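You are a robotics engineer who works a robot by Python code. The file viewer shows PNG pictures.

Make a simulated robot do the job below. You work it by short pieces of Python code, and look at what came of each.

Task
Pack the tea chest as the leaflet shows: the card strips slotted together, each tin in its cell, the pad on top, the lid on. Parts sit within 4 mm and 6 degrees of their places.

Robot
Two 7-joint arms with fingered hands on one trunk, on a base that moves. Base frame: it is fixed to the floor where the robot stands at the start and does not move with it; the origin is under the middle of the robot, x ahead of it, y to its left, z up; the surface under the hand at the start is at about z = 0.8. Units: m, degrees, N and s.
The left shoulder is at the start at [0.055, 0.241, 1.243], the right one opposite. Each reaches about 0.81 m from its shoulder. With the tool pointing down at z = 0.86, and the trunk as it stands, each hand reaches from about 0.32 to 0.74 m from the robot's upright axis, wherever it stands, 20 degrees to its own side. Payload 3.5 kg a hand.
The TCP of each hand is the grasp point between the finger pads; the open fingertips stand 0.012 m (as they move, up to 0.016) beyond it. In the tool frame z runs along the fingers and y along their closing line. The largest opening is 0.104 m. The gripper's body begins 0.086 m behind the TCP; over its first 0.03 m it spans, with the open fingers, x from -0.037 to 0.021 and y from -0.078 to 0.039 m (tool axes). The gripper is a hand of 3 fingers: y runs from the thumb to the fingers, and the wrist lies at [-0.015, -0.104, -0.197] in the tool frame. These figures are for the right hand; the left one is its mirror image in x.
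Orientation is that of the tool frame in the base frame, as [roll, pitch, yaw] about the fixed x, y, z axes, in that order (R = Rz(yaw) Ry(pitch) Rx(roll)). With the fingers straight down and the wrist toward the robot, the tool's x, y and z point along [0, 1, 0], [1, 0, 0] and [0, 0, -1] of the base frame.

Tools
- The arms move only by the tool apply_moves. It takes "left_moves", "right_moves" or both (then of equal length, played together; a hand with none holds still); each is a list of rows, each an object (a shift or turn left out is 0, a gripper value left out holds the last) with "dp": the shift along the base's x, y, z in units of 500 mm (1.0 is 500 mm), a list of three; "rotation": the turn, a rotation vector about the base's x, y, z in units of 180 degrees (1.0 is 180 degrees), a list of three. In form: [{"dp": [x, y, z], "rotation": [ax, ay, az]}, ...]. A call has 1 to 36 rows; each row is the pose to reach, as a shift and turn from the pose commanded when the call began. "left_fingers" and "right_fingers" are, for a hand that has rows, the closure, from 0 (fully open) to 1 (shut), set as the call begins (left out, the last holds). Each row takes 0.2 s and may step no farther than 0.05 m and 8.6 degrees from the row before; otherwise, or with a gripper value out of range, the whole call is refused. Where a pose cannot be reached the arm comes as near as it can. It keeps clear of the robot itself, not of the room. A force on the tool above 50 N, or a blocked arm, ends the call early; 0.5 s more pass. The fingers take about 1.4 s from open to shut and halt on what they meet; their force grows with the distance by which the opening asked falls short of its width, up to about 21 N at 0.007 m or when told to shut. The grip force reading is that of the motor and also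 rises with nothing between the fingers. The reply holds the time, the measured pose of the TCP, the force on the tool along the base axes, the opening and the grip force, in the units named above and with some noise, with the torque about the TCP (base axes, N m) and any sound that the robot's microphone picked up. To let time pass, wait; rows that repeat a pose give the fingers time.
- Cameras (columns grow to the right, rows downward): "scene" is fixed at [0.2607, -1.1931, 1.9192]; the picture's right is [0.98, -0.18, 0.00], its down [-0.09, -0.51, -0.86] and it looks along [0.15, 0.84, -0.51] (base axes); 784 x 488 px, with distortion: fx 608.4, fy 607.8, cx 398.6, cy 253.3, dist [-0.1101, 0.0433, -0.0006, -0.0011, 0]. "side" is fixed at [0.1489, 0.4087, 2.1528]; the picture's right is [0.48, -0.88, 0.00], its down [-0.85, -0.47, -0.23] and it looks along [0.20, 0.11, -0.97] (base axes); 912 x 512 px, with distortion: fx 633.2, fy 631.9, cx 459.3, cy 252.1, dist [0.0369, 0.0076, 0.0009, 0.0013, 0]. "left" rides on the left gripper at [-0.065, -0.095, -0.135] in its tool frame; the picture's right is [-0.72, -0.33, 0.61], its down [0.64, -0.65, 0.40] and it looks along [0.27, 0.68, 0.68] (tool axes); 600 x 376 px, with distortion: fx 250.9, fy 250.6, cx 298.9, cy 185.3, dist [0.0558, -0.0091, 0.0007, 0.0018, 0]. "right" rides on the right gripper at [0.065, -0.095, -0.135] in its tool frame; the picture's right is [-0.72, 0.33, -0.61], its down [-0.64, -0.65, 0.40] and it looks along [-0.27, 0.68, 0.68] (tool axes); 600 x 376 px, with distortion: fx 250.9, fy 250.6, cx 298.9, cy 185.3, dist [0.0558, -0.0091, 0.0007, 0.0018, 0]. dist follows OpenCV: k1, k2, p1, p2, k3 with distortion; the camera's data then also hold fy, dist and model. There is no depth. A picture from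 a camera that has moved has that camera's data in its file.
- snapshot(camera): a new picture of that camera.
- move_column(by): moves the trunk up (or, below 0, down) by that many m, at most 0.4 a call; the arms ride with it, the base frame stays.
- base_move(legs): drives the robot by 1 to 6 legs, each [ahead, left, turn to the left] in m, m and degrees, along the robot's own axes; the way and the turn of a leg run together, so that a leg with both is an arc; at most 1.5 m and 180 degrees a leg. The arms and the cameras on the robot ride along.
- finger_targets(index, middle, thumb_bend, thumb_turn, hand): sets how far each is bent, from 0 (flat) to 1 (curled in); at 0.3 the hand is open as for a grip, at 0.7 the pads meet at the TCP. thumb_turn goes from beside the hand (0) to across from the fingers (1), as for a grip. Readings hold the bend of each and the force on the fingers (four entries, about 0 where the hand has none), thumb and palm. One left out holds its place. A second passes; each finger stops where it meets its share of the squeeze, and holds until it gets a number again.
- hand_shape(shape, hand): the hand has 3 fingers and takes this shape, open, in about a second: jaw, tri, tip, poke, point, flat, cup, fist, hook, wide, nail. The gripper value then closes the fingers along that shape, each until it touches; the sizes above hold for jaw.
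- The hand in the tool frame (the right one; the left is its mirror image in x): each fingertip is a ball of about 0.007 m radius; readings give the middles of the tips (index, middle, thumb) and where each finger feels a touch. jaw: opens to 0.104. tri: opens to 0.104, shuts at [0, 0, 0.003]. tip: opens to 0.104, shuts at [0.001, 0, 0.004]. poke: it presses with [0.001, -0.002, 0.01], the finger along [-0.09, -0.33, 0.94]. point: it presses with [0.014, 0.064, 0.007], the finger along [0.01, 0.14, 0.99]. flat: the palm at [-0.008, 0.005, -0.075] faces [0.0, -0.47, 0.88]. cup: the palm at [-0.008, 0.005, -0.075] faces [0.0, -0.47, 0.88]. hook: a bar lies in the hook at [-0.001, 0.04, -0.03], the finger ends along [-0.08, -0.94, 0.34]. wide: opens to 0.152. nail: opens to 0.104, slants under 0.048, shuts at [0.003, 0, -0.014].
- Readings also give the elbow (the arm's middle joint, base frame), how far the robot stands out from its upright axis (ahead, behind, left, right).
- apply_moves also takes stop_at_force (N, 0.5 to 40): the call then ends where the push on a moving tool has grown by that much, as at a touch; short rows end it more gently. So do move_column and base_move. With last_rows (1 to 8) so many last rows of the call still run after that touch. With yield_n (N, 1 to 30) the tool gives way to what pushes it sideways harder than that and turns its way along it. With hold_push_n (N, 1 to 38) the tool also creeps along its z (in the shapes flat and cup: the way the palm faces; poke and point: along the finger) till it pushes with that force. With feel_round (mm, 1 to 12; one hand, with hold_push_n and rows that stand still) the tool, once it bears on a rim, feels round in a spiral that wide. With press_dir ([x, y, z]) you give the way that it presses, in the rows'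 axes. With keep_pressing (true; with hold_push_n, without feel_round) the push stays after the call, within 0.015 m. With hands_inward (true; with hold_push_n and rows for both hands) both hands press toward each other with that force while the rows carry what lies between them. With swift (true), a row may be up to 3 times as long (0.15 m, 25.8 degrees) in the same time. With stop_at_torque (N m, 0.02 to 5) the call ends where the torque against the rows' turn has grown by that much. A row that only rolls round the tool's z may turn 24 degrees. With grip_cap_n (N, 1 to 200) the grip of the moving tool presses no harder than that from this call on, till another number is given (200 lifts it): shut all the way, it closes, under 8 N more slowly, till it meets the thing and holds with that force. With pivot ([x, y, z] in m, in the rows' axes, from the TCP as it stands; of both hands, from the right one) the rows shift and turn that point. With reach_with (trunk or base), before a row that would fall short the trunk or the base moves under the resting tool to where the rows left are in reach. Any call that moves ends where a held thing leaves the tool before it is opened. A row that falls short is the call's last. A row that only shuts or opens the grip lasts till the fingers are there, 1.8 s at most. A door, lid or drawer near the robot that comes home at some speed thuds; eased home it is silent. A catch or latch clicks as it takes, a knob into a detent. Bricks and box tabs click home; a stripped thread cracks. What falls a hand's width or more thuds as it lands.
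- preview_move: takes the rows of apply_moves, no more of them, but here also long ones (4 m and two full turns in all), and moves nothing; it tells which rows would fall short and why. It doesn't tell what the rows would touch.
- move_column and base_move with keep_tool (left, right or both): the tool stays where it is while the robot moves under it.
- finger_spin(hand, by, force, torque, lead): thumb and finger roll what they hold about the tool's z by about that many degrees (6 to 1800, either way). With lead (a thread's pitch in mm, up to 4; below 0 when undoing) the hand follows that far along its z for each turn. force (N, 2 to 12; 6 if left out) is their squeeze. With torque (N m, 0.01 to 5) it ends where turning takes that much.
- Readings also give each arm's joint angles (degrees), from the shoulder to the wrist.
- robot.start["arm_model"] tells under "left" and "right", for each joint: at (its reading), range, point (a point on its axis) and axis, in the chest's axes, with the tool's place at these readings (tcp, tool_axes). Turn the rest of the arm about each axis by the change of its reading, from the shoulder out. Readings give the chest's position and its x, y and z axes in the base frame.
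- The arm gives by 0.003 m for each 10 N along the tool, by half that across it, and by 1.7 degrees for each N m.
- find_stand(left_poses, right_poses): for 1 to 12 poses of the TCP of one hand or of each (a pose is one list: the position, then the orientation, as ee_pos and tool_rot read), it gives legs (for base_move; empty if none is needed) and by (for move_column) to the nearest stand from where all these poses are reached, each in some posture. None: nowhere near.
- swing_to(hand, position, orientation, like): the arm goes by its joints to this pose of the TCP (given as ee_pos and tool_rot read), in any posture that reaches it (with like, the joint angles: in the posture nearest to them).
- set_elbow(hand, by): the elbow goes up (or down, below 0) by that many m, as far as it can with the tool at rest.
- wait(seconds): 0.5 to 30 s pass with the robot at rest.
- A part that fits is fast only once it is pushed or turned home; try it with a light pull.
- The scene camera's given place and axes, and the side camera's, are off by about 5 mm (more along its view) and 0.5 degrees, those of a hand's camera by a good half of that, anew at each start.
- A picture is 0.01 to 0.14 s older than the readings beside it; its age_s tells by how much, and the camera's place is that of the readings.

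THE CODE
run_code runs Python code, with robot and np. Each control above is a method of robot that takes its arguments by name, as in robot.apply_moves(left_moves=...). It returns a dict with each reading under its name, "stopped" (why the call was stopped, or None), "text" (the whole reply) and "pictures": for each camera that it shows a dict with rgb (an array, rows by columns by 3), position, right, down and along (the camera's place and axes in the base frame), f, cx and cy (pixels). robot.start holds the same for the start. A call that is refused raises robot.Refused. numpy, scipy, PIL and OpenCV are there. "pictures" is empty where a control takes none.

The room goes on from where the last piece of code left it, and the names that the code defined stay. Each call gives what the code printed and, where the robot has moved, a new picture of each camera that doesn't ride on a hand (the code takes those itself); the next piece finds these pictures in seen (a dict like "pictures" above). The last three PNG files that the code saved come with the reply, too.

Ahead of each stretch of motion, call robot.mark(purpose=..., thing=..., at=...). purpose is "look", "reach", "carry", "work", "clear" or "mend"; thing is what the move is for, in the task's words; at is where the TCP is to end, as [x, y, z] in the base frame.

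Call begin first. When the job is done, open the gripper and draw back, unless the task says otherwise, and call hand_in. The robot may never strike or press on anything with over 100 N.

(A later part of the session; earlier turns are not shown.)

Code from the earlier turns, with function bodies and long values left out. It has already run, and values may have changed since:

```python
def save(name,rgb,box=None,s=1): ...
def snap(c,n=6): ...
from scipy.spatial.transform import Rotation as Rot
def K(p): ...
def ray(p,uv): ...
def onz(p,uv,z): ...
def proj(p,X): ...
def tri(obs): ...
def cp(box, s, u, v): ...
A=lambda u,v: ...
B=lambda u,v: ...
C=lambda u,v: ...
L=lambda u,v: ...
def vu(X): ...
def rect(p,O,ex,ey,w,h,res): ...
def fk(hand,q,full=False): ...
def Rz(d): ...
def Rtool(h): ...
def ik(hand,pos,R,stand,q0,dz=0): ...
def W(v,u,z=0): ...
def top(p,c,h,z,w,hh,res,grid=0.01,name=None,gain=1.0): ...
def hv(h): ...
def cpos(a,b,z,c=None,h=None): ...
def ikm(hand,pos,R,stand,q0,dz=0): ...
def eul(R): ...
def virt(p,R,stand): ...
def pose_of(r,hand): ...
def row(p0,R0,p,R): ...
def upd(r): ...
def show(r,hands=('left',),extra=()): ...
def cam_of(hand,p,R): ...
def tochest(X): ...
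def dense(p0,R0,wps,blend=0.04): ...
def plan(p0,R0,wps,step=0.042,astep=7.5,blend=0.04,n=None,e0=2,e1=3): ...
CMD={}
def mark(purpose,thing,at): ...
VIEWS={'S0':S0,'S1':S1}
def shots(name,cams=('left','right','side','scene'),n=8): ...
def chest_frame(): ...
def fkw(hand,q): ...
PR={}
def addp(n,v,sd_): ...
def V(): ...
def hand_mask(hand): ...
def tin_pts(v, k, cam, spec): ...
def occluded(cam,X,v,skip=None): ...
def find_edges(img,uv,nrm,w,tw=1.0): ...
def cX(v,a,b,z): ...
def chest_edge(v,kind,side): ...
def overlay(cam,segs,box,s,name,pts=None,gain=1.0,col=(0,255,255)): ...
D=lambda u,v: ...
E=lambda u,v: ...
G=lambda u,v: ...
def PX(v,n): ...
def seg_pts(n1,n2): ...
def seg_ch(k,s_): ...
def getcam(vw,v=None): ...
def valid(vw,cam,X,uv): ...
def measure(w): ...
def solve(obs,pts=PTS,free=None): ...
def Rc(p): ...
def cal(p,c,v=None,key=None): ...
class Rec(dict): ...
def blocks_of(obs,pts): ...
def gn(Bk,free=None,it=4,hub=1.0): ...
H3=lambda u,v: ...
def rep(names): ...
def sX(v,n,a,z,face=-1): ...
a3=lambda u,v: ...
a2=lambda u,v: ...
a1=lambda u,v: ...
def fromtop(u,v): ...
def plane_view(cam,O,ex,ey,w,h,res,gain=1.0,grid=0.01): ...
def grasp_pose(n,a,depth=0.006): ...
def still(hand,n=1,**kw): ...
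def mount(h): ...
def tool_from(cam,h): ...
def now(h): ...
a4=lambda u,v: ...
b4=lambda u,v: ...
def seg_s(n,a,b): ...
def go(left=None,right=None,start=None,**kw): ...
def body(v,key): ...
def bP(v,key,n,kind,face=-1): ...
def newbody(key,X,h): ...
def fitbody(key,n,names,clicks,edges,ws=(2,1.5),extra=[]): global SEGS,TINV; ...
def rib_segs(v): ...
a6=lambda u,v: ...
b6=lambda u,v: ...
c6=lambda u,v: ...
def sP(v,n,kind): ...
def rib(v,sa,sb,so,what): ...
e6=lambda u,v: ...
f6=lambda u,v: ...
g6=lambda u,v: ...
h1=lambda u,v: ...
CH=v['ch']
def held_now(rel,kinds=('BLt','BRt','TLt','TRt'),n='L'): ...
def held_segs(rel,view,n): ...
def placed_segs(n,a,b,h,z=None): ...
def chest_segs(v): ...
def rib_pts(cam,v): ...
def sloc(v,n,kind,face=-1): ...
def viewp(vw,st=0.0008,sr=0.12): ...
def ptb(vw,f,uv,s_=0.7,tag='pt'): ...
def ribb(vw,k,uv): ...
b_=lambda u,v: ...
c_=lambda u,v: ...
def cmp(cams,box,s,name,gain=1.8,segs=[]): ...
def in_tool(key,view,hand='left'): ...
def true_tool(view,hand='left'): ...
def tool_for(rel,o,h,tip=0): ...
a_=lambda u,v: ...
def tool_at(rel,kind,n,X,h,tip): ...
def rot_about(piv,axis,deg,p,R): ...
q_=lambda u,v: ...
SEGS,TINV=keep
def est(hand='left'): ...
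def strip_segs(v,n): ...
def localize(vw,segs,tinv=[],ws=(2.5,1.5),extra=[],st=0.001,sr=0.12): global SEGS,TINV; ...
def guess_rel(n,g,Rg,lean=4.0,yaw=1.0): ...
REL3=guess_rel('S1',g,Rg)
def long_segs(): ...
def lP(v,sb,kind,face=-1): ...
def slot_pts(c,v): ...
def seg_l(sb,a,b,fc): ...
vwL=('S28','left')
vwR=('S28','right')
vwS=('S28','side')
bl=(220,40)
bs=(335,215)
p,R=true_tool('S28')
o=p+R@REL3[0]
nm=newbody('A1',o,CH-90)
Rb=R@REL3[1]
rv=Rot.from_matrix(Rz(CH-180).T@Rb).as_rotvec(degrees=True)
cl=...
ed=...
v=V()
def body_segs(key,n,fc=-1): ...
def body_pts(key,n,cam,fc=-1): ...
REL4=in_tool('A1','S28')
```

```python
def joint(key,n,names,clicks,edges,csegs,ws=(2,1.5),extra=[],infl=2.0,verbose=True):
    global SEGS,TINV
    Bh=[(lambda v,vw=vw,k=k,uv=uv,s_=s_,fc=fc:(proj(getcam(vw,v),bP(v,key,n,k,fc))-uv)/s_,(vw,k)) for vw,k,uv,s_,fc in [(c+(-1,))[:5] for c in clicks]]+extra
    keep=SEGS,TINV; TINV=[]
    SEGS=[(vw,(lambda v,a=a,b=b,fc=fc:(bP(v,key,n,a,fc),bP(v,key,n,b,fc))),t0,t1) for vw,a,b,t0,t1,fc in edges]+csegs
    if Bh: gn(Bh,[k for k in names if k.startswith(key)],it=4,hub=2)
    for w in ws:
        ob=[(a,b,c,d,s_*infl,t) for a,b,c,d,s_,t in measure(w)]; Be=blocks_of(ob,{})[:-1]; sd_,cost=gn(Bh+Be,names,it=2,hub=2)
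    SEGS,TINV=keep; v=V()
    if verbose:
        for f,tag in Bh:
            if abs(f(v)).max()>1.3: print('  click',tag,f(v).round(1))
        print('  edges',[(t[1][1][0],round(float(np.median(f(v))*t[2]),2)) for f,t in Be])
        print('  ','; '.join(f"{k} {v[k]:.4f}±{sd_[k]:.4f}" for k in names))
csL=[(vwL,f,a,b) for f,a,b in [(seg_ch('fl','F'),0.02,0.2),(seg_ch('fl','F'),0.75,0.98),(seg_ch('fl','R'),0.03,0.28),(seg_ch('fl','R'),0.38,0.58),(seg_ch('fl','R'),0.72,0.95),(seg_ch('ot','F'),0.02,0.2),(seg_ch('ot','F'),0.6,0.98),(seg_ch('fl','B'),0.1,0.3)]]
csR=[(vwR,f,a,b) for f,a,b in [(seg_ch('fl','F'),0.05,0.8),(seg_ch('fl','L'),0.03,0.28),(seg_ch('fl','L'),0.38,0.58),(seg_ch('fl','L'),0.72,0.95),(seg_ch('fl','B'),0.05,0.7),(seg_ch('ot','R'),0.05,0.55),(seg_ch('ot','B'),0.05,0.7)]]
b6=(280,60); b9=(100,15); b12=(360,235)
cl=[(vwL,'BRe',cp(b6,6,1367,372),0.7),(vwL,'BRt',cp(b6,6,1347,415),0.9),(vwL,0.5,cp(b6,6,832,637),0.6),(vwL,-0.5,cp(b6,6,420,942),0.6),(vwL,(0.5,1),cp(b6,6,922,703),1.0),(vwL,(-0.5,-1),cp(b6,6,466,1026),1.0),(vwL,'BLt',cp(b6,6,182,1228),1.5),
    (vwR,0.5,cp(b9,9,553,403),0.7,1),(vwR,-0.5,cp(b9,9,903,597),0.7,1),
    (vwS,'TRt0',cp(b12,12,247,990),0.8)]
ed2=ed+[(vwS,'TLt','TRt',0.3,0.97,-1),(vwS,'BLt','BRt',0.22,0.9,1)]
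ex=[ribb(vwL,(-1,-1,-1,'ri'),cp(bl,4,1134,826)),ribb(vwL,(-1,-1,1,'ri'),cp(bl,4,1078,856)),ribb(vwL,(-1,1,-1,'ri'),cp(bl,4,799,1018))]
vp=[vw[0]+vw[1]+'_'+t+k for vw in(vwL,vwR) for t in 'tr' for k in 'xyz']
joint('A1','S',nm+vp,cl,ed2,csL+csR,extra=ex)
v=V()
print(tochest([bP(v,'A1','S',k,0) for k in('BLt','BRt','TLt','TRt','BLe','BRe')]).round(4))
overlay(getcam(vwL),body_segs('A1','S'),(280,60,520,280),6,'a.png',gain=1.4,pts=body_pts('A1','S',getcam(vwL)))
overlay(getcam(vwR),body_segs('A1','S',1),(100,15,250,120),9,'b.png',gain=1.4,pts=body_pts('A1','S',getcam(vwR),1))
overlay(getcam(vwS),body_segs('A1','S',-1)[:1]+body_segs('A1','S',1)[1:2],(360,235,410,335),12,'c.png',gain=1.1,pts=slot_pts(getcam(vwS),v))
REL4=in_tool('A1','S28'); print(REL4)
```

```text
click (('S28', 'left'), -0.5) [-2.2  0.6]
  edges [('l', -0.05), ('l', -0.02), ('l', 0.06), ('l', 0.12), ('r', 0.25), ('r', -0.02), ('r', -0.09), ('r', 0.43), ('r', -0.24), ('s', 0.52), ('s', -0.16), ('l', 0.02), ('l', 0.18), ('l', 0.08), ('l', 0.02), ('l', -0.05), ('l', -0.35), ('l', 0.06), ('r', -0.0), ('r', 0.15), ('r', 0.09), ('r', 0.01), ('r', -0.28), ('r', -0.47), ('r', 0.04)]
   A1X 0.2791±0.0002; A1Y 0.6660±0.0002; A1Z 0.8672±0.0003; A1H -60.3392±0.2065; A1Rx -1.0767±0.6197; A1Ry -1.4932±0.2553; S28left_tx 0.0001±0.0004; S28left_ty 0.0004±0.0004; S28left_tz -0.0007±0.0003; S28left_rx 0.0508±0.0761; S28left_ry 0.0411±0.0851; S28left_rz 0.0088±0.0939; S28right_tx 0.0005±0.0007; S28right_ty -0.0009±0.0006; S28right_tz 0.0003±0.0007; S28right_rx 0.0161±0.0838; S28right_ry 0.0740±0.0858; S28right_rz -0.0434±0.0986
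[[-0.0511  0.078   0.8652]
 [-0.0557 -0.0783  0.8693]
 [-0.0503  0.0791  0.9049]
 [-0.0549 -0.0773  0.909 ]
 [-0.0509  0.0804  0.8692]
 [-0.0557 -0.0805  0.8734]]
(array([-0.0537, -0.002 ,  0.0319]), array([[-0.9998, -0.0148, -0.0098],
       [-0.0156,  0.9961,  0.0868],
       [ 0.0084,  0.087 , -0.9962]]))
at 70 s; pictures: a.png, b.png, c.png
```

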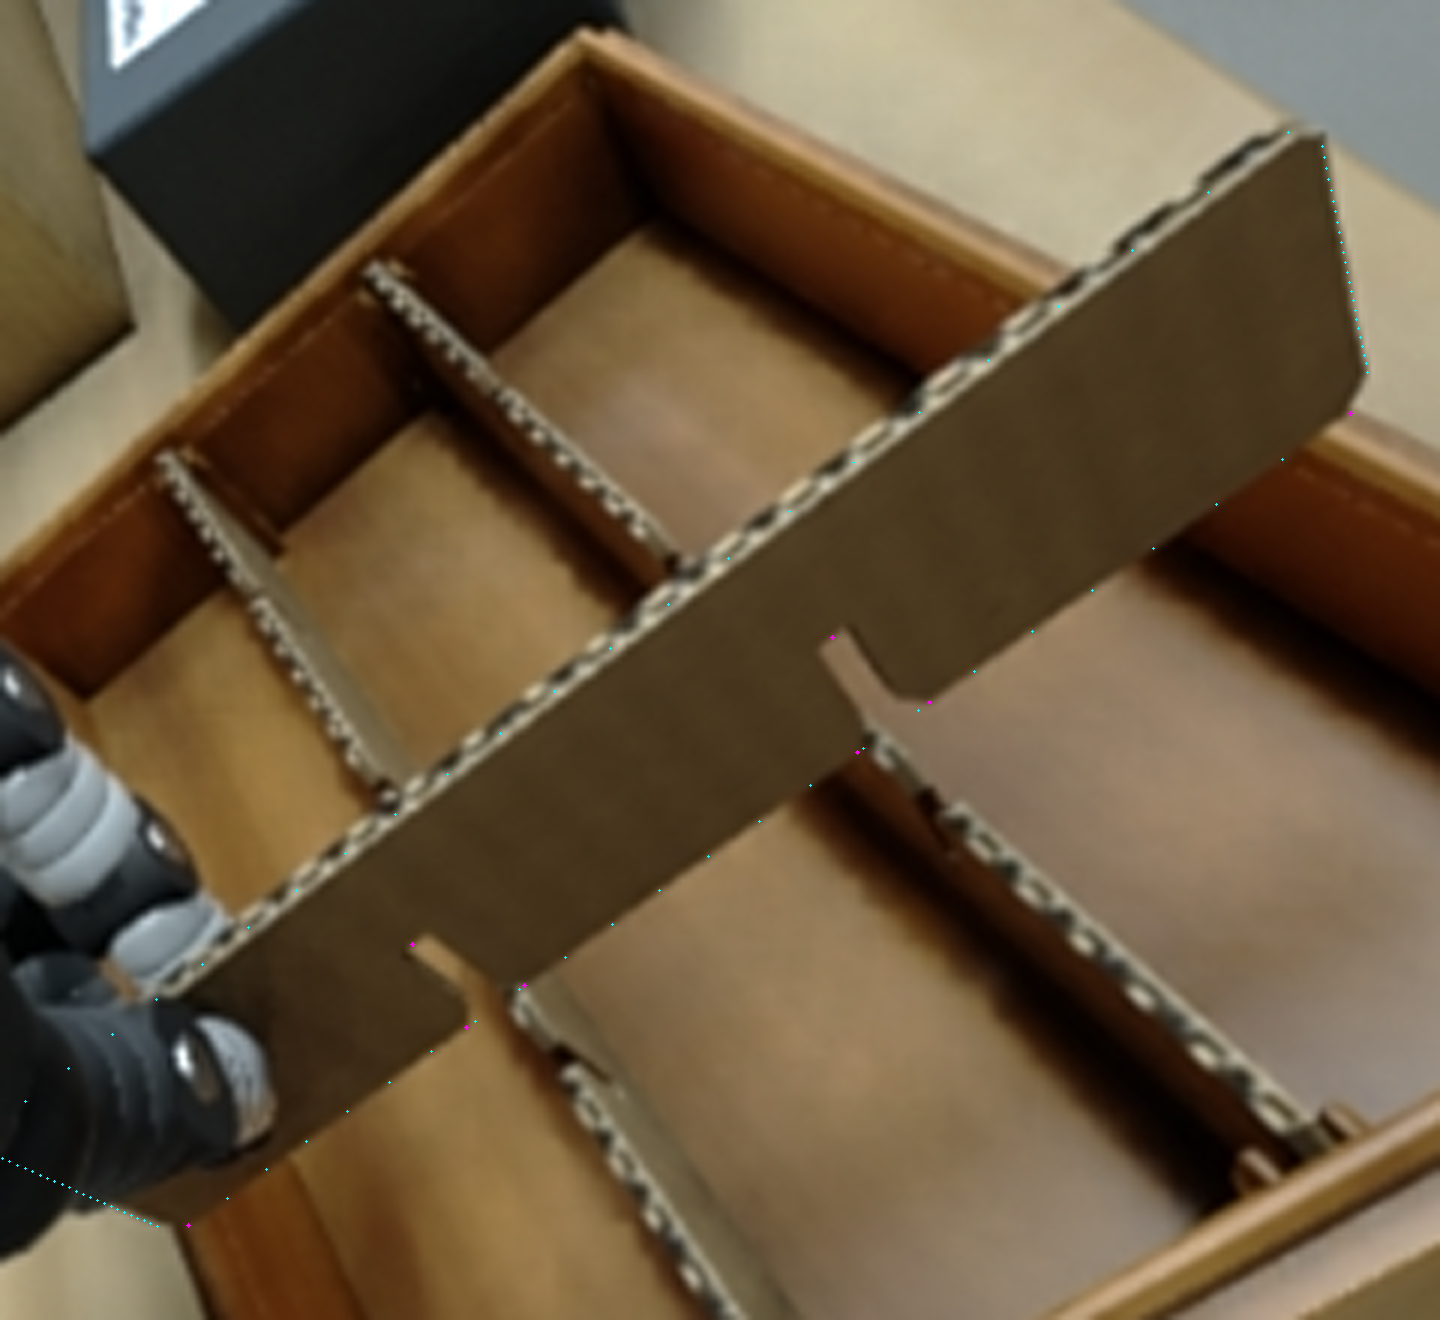

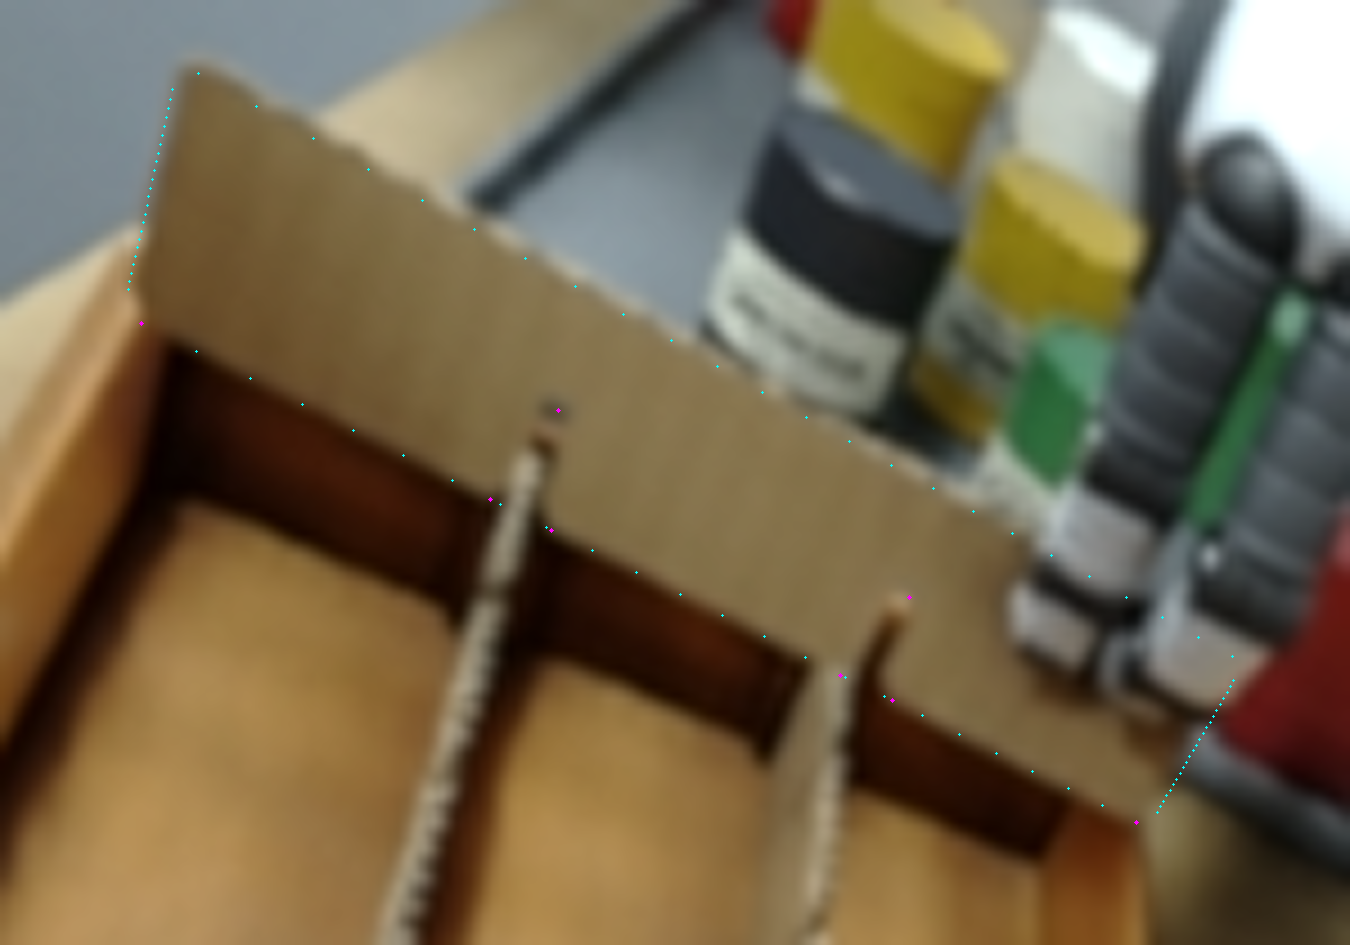

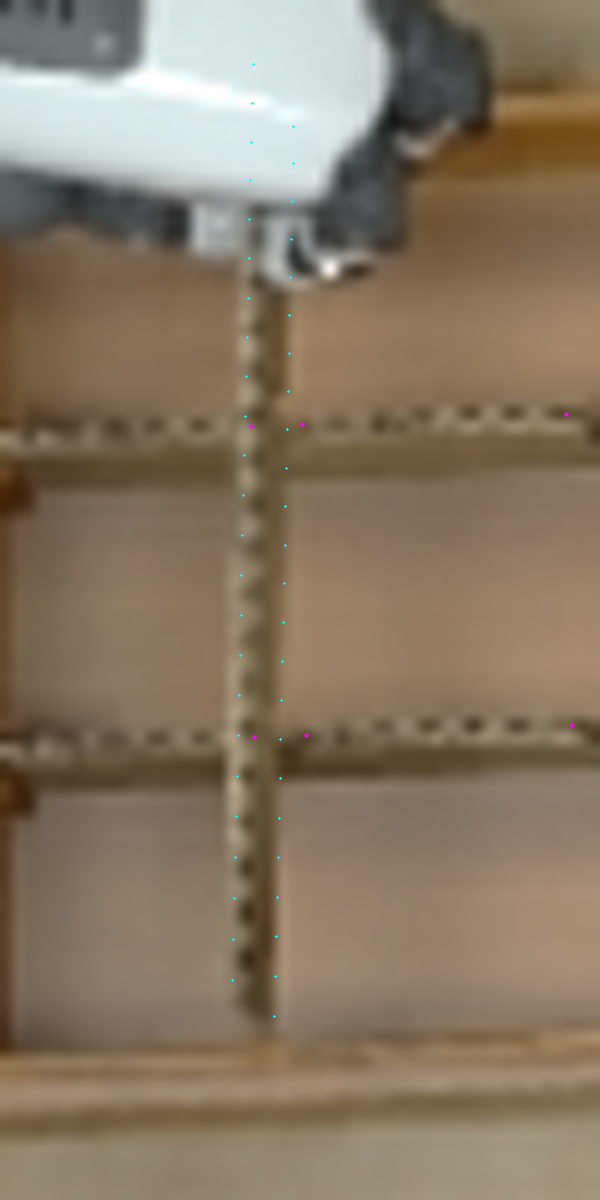

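```python
HS=CH-90
def sw(rel,a,b,z,tip,dh=0): return tool_at(rel,'BLe','S',cpos(a,b,z),HS+dh,tip)
st=true_tool('S28')
W=globals().get('W')
w=[sw(REL4,-0.055,0.0800,0.8625,-2.6,-0.3),sw(REL4,-0.055,0.0803,0.8520,-3,-0.3),sw(REL4,-0.055,0.0813,0.8492,-2.6,-0.3)]
print(st[0],eul(st[1])); 
for p,R in w: print(p.round(4),eul(R))
```

```text
[0.3262 0.694  0.8973] [176.11662737900443, 2.035623739290836, 30.534330131115116]
[0.3243 0.6974 0.891 ] [175.055915170994, 3.1584387688214517, 31.909913728134434]
[0.3247 0.6976 0.8807] [175.06185960693796, 3.5583947477669224, 31.91026196643555]
[0.3254 0.6981 0.8777] [175.055915170994, 3.1584387688214517, 31.909913728134434]
at 70 s; pictures: none, as the robot has not moved
```

```python
mark('carry','short strip 1',w[-1][0])
r=go(left=w,start={'left':st},pk=dict(step=0.004,astep=1.0,blend=0.002,e0=1,e1=1),stop_at_force=6)
show(r)
shots('S29',('left','right','side'))
def look_strip(view,rel,boxL=(280,60,520,330),sL=5):
    v=V(); vl=(view,'left'); vr=(view,'right'); vs=(view,'side')
    p,R=CMD['left']; f=lambda k,fc:p+R@(rel[0]+rel[1]@sloc(v,'S',k,fc))
    sg=lambda fc:[(f(a,fc),f(b,fc)) for a,b in[('TLt','TRt'),('BLt','BRt'),('TLe','BLe'),('TRe','BRe')]]
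    overlay(getcam(vl),sg(-1),boxL,sL,'a.png',gain=1.4)
    overlay(getcam(vr),sg(1),(60,15,250,165),7,'b.png',gain=1.4)
    overlay(getcam(vs),sg(-1)[:1],(345,235,475,335),9,'c.png',gain=1.1)
# the right camera has not moved: keep its correction
def copy_corr(src,dst,cam):
    viewp((dst,cam),0.001,0.12)
    c0=getcam((src,cam)); 
    for t in 'tr':
        for k in 'xyz': PR[dst+cam+'_'+t+k][0]=0
    return c0
look_strip('S29',REL4)
```

```text
t 71.4 stopped: None
  left [0.3279, 0.6968, 0.8786] [174.8, 3.3, 32.0] F [-1.2, -0.5, -0.8] T [0.0, 0.0, -0.01] w 0.0003 gf 11.9 ff [8.0, 3.3, 0.0, 0.0, 11.2, 0.0]
   q [30.2, 34.3, -31.9, 101.6, 66.7, -68.6, -31.9] elb [0.0289, 0.919, 1.02]
  # left joints allow a turn about the tool's z of: [160.0, -130.0]
at 71 s; pictures: scene, side, a.png, b.png, c.png
```

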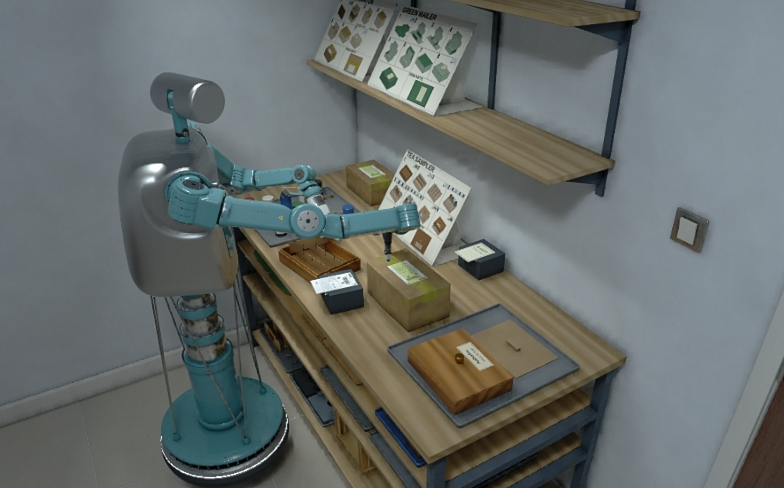

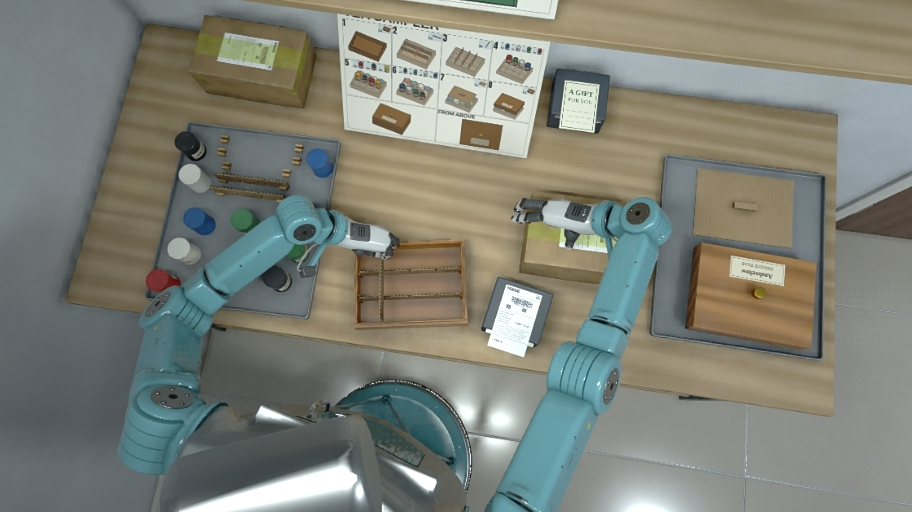

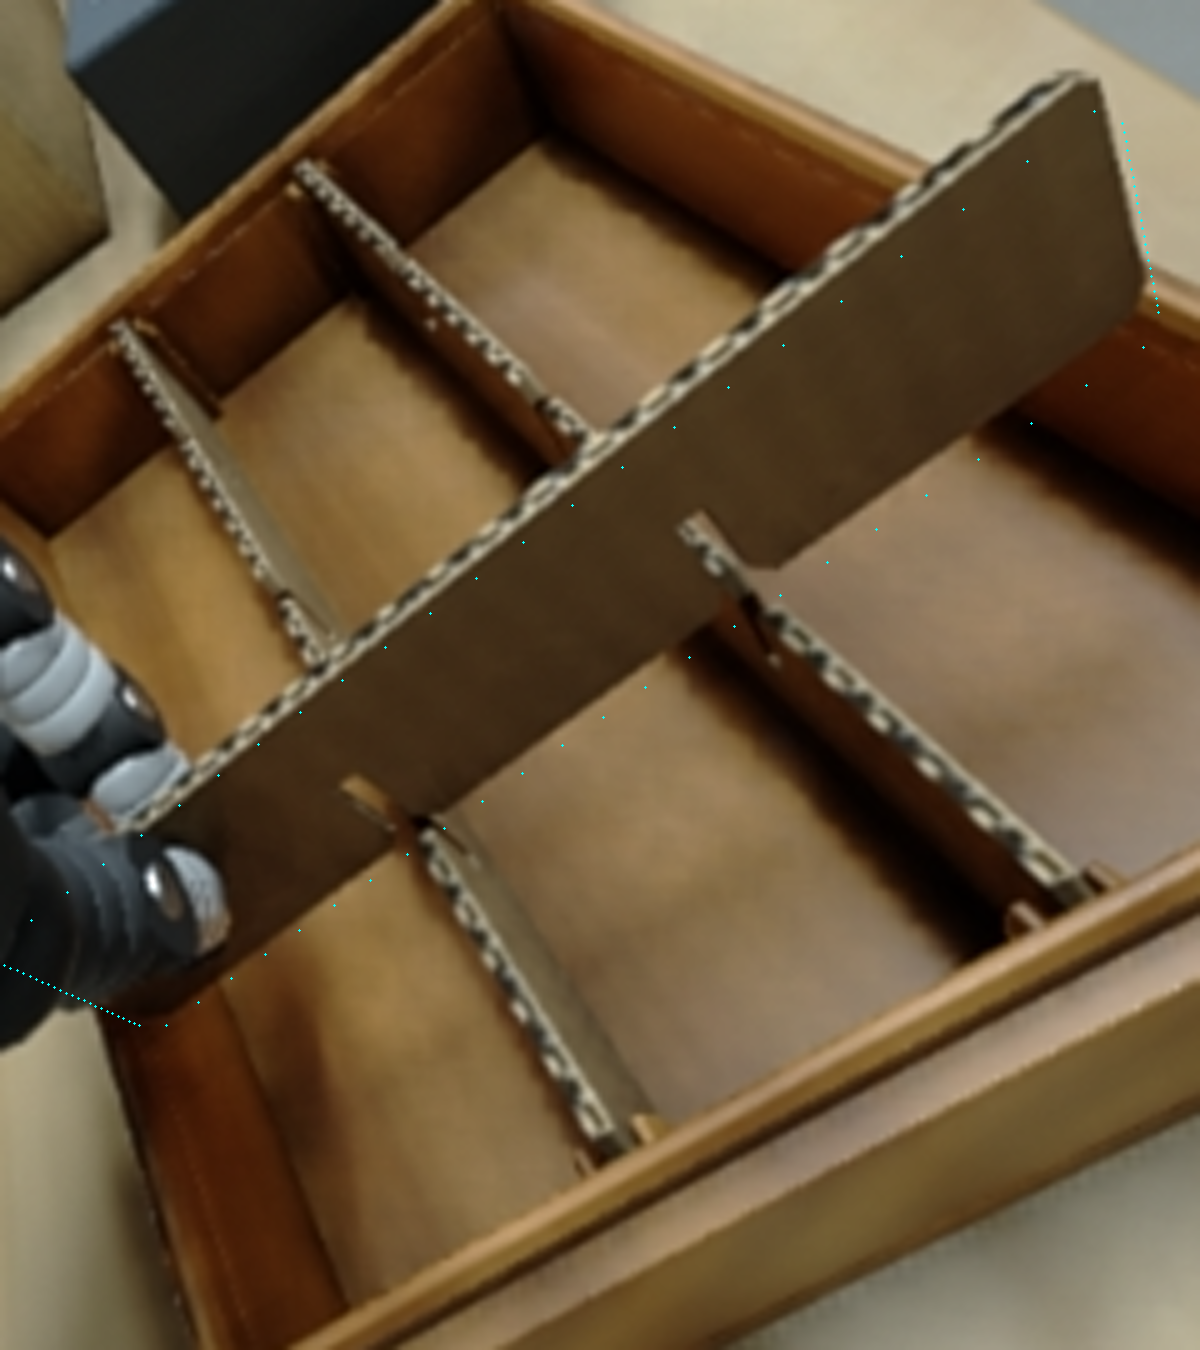

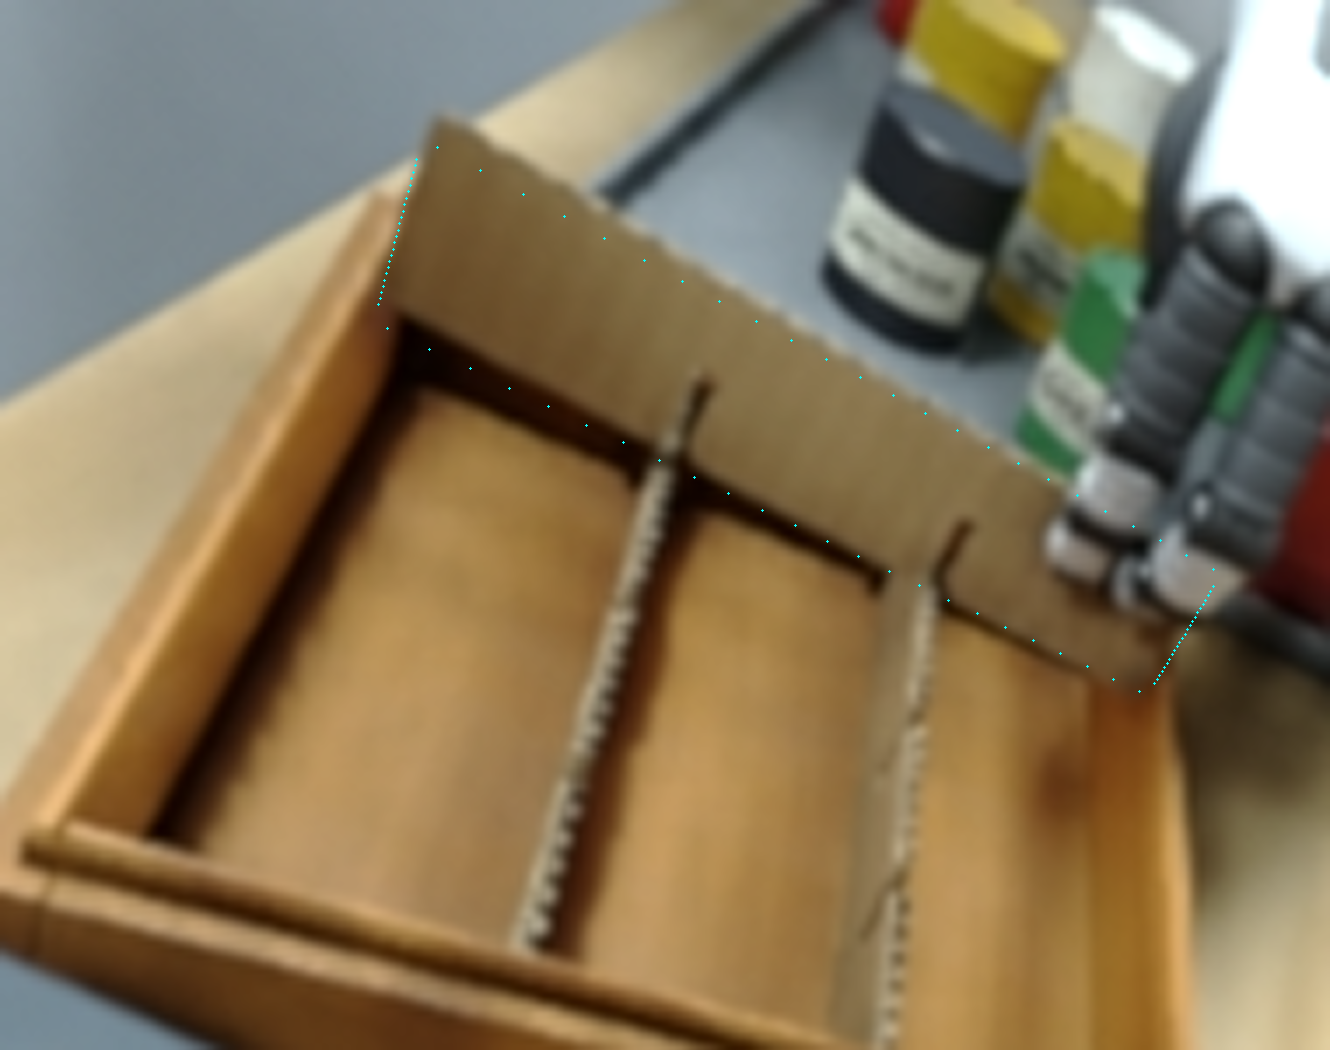

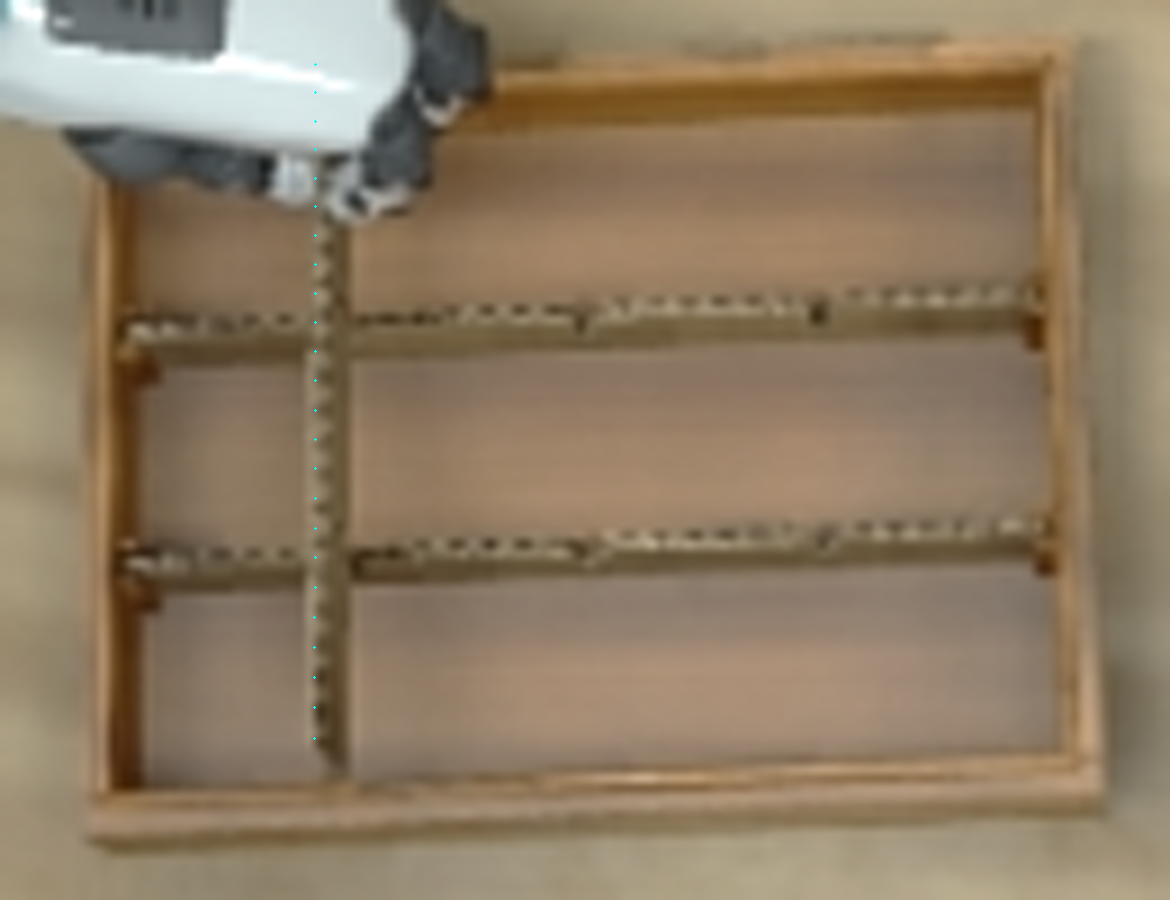

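```python
def inherit(src,dst):
    """right camera stands still: give view dst the corrected pose of view src"""
    VIEWS[dst]['right']={**VIEWS[dst]['right'],**{k:VIEWS[src]['right'][k] for k in('position','right','down','along')}}
    VIEWS[dst]['right'].pop('_R',None)
    nm_=viewp((dst,'right'),0.001,0.12)
    for k in nm_: PR[k][0]=PR[k.replace(dst,src,1)][0]; PR[k][1]=PR[k][0]; PR[k][2]*=0.3
inherit('S28','S29')
vwL=('S29','left'); vwR=('S29','right'); vwS=('S29','side')
segL=[(seg_ch('fl','F'),0.02,0.2),(seg_ch('fl','F'),0.75,0.98),(seg_ch('fl','R'),0.03,0.28),(seg_ch('fl','R'),0.38,0.58),(seg_ch('fl','R'),0.72,0.95),(seg_ch('ot','F'),0.02,0.2),(seg_ch('ot','F'),0.6,0.98),(seg_ch('fl','B'),0.06,0.22)]
segR=[(seg_ch('fl','F'),0.05,0.8),(seg_ch('fl','L'),0.03,0.28),(seg_ch('fl','L'),0.38,0.5),(seg_ch('fl','B'),0.05,0.7),(seg_ch('ot','R'),0.05,0.55),(seg_ch('ot','B'),0.05,0.7)]
b5=(280,60); b7=(60,15); b9s=(345,235)
ex=[ribb(vwL,(-1,-1,-1,'ri'),cp(b5,5,1100,874)),ribb(vwL,(-1,-1,1,'ri'),cp(b5,5,1025,914)),ribb(vwL,(-1,1,-1,'ri'),cp(b5,5,644,1125))]
localize(vwL,segL,extra=ex)
p,R=CMD['left']; nm=newbody('A2',p+R@REL4[0],HS); PR['A2Ry'][0]=-4
cl=[(vwL,'BRe',cp(b5,5,1146,281),0.7),(vwL,'BRt',cp(b5,5,1131,318),0.9),(vwL,0.5,cp(b5,5,690,520),0.8),(vwL,-0.5,cp(b5,5,348,782),0.8),(vwL,(0.5,1),cp(b5,5,778,567),1.0),
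    (vwR,0.5,cp(b7,7,706,378),0.7,1),(vwR,-0.5,cp(b7,7,969,520),0.7,1),
    (vwS,'TRt0',cp(b9s,9,324,742),0.8)]
def EDS(vwL,vwR,vwS): return [(vwL,'BLt','BRt',0.15,0.28,-1),(vwL,'BLt','BRt',0.39,0.6,-1),(vwL,'BLt','BRt',0.72,0.97,-1),(vwL,'TRe','BRe',0.1,0.8,-1),
    (vwR,'BLt','BRt',0.03,0.28,1),(vwR,'BLt','BRt',0.39,0.6,1),(vwR,'BLt','BRt',0.72,0.97,1),(vwR,'TLt','TRt',0.35,0.97,-1),(vwS,'TLt','TRt',0.3,0.97,-1),(vwS,'BLt','BRt',0.22,0.9,1)]
def VP(*vws): return [vw[0]+vw[1]+'_'+t+k for vw in vws for t in 'tr' for k in 'xyz']
joint('A2','S',nm+VP(vwL,vwR),cl,EDS(vwL,vwR,vwS),[(vwL,)+s for s in segL]+[(vwR,)+s for s in segR],extra=ex)
v=V()
print(tochest([bP(v,'A2','S',k,0) for k in('BLt','BRt','TLt','TRt','BLe','BRe',(-0.5,0),(0.5,0))]).round(4))
overlay(getcam(vwL),body_segs('A2','S')+chest_segs(v),(280,60,520,330),5,'a.png',gain=1.6,pts=body_pts('A2','S',getcam(vwL))+rib_pts(getcam(vwL),v))
overlay(getcam(vwR),body_segs('A2','S',1)+chest_segs(v),(100,15,250,135),9,'b.png',gain=1.4,pts=body_pts('A2','S',getcam(vwR),1))
REL5=in_tool('A2','S29'); print(REL5); print(true_tool('S29')[0],eul(true_tool('S29')[1]),CMD['left'][0])
```

```text
('S29', 'left') corr [0.19, 0.05, 0.14, -0.04, -0.28, -0.02] res [0.29, 0.0, 0.05, -0.04, -0.04, -0.07, -0.06]
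  click (('S29', 'side'), 'TRt0') [-0.6 -1.9]
  edges [('l', -0.02), ('l', 0.04), ('l', 0.08), ('l', 0.11), ('r', -0.1), ('r', 0.15), ('r', -0.33), ('r', 0.19), ('s', 0.5), ('s', 0.04), ('l', 0.01), ('l', 0.01), ('l', 0.07), ('l', -0.04), ('l', -0.06), ('l', -0.27), ('l', -0.12), ('r', 0.15), ('r', 0.19), ('r', 0.13), ('r', -0.25), ('r', -0.47), ('r', 0.19)]
   A2X 0.2789±0.0002; A2Y 0.6675±0.0003; A2Z 0.8518±0.0003; A2H -59.0209±0.2224; A2Rx 0.2183±0.6664; A2Ry -4.4972±0.2647; S29left_tx 0.0000±0.0004; S29left_ty -0.0001±0.0004; S29left_tz -0.0005±0.0004; S29left_rx 0.0058±0.0731; S29left_ry -0.0219±0.0838; S29left_rz 0.0077±0.0954; S29right_tx 0.0005±0.0003; S29right_ty -0.0010±0.0002; S29right_tz 0.0004±0.0003; S29right_rx 0.0127±0.0309; S29right_ry 0.0746±0.0291; S29right_rz -0.0475±0.0337
[[-0.0543  0.0785  0.8457]
 [-0.0553 -0.0775  0.858 ]
 [-0.0544  0.0816  0.8853]
 [-0.0555 -0.0744  0.8976]
 [-0.0543  0.081   0.8496]
 [-0.0553 -0.0795  0.8622]
 [-0.0546  0.0279  0.8497]
 [-0.055  -0.027   0.854 ]]
(array([-0.055 , -0.0021,  0.0299]), array([[-0.9996, -0.0165,  0.0215],
       [-0.0146,  0.9959,  0.0888],
       [-0.0228,  0.0885, -0.9958]]))
[0.3266 0.698  0.8786] [174.75757700345764, 3.27088180260128, 31.924421009428666] [0.3254 0.6981 0.8777]
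at 71 s; pictures: a.png, b.png
```

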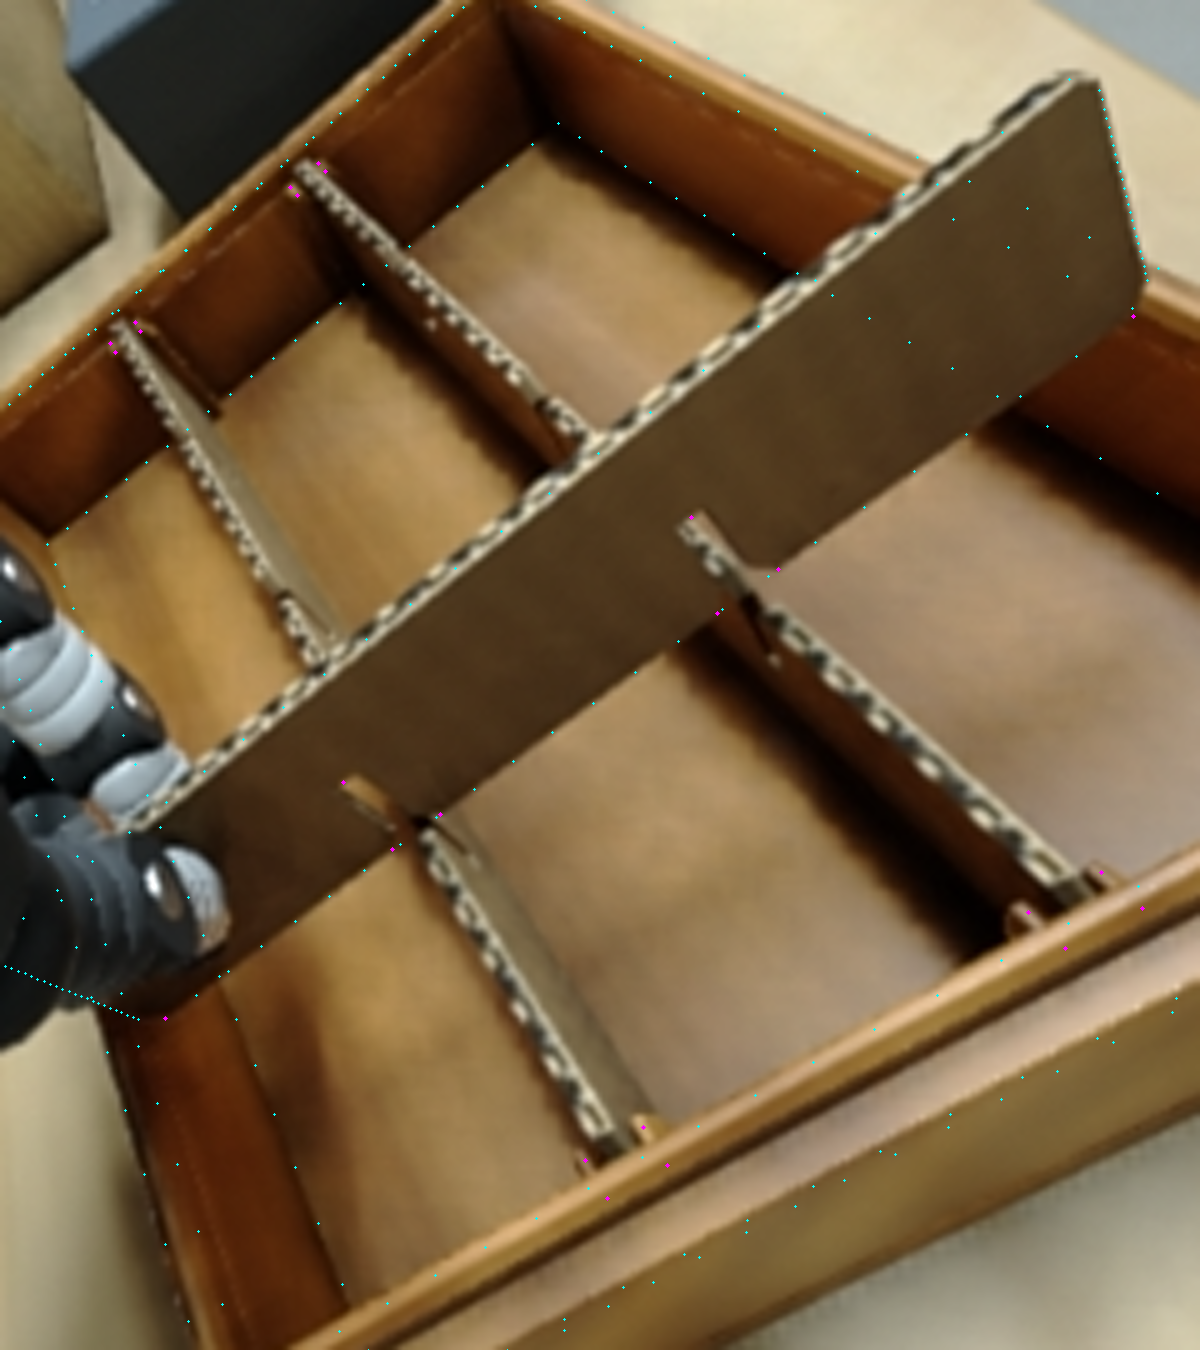

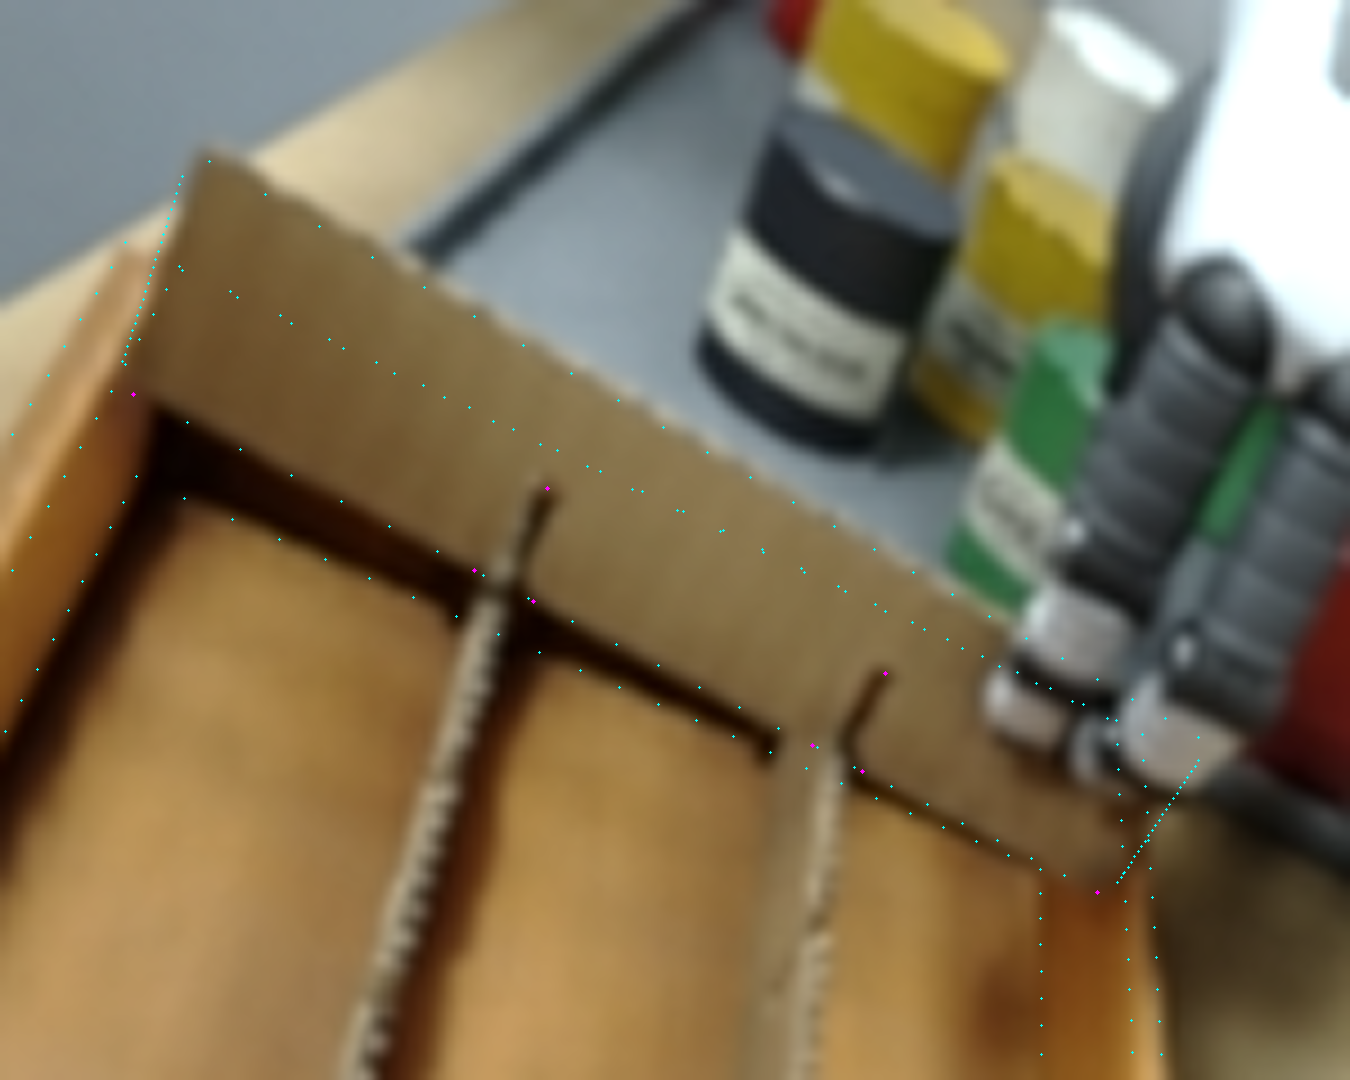

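```python
w=[sw(REL5,-0.0547,0.0810,0.8490,-2.2,-0.2),sw(REL5,-0.0548,0.0809,0.8470,-0.2,-0.2),sw(REL5,-0.0549,0.0808,0.8350,0.0,-0.2)]
mark('work','short strip 1',w[-1][0])
r=go(left=w,start={'left':true_tool('S29')},pk=dict(step=0.004,astep=1.0,blend=0.001,e0=1,e1=1),stop_at_force=6)
show(r)
shots('S30',('left','right','side')); inherit('S29','S30')
look_strip('S30',REL5)
```

```text
t 73.4 stopped: None
  left [0.3241, 0.6974, 0.8611] [174.9, -1.3, 31.9] F [-1.4, -1.0, 1.5] T [-0.03, 0.05, -0.01] w 0.0003 gf 11.9 ff [7.3, 3.8, 0.0, 0.0, 10.7, 0.0]
   q [27.2, 34.8, -33.0, 103.5, 61.9, -64.5, -33.0] elb [0.0154, 0.9187, 1.0152]
  # left joints allow a turn about the tool's z of: [170.0, -110.0]
at 73 s; pictures: scene, side, a.png, b.png, c.png
```

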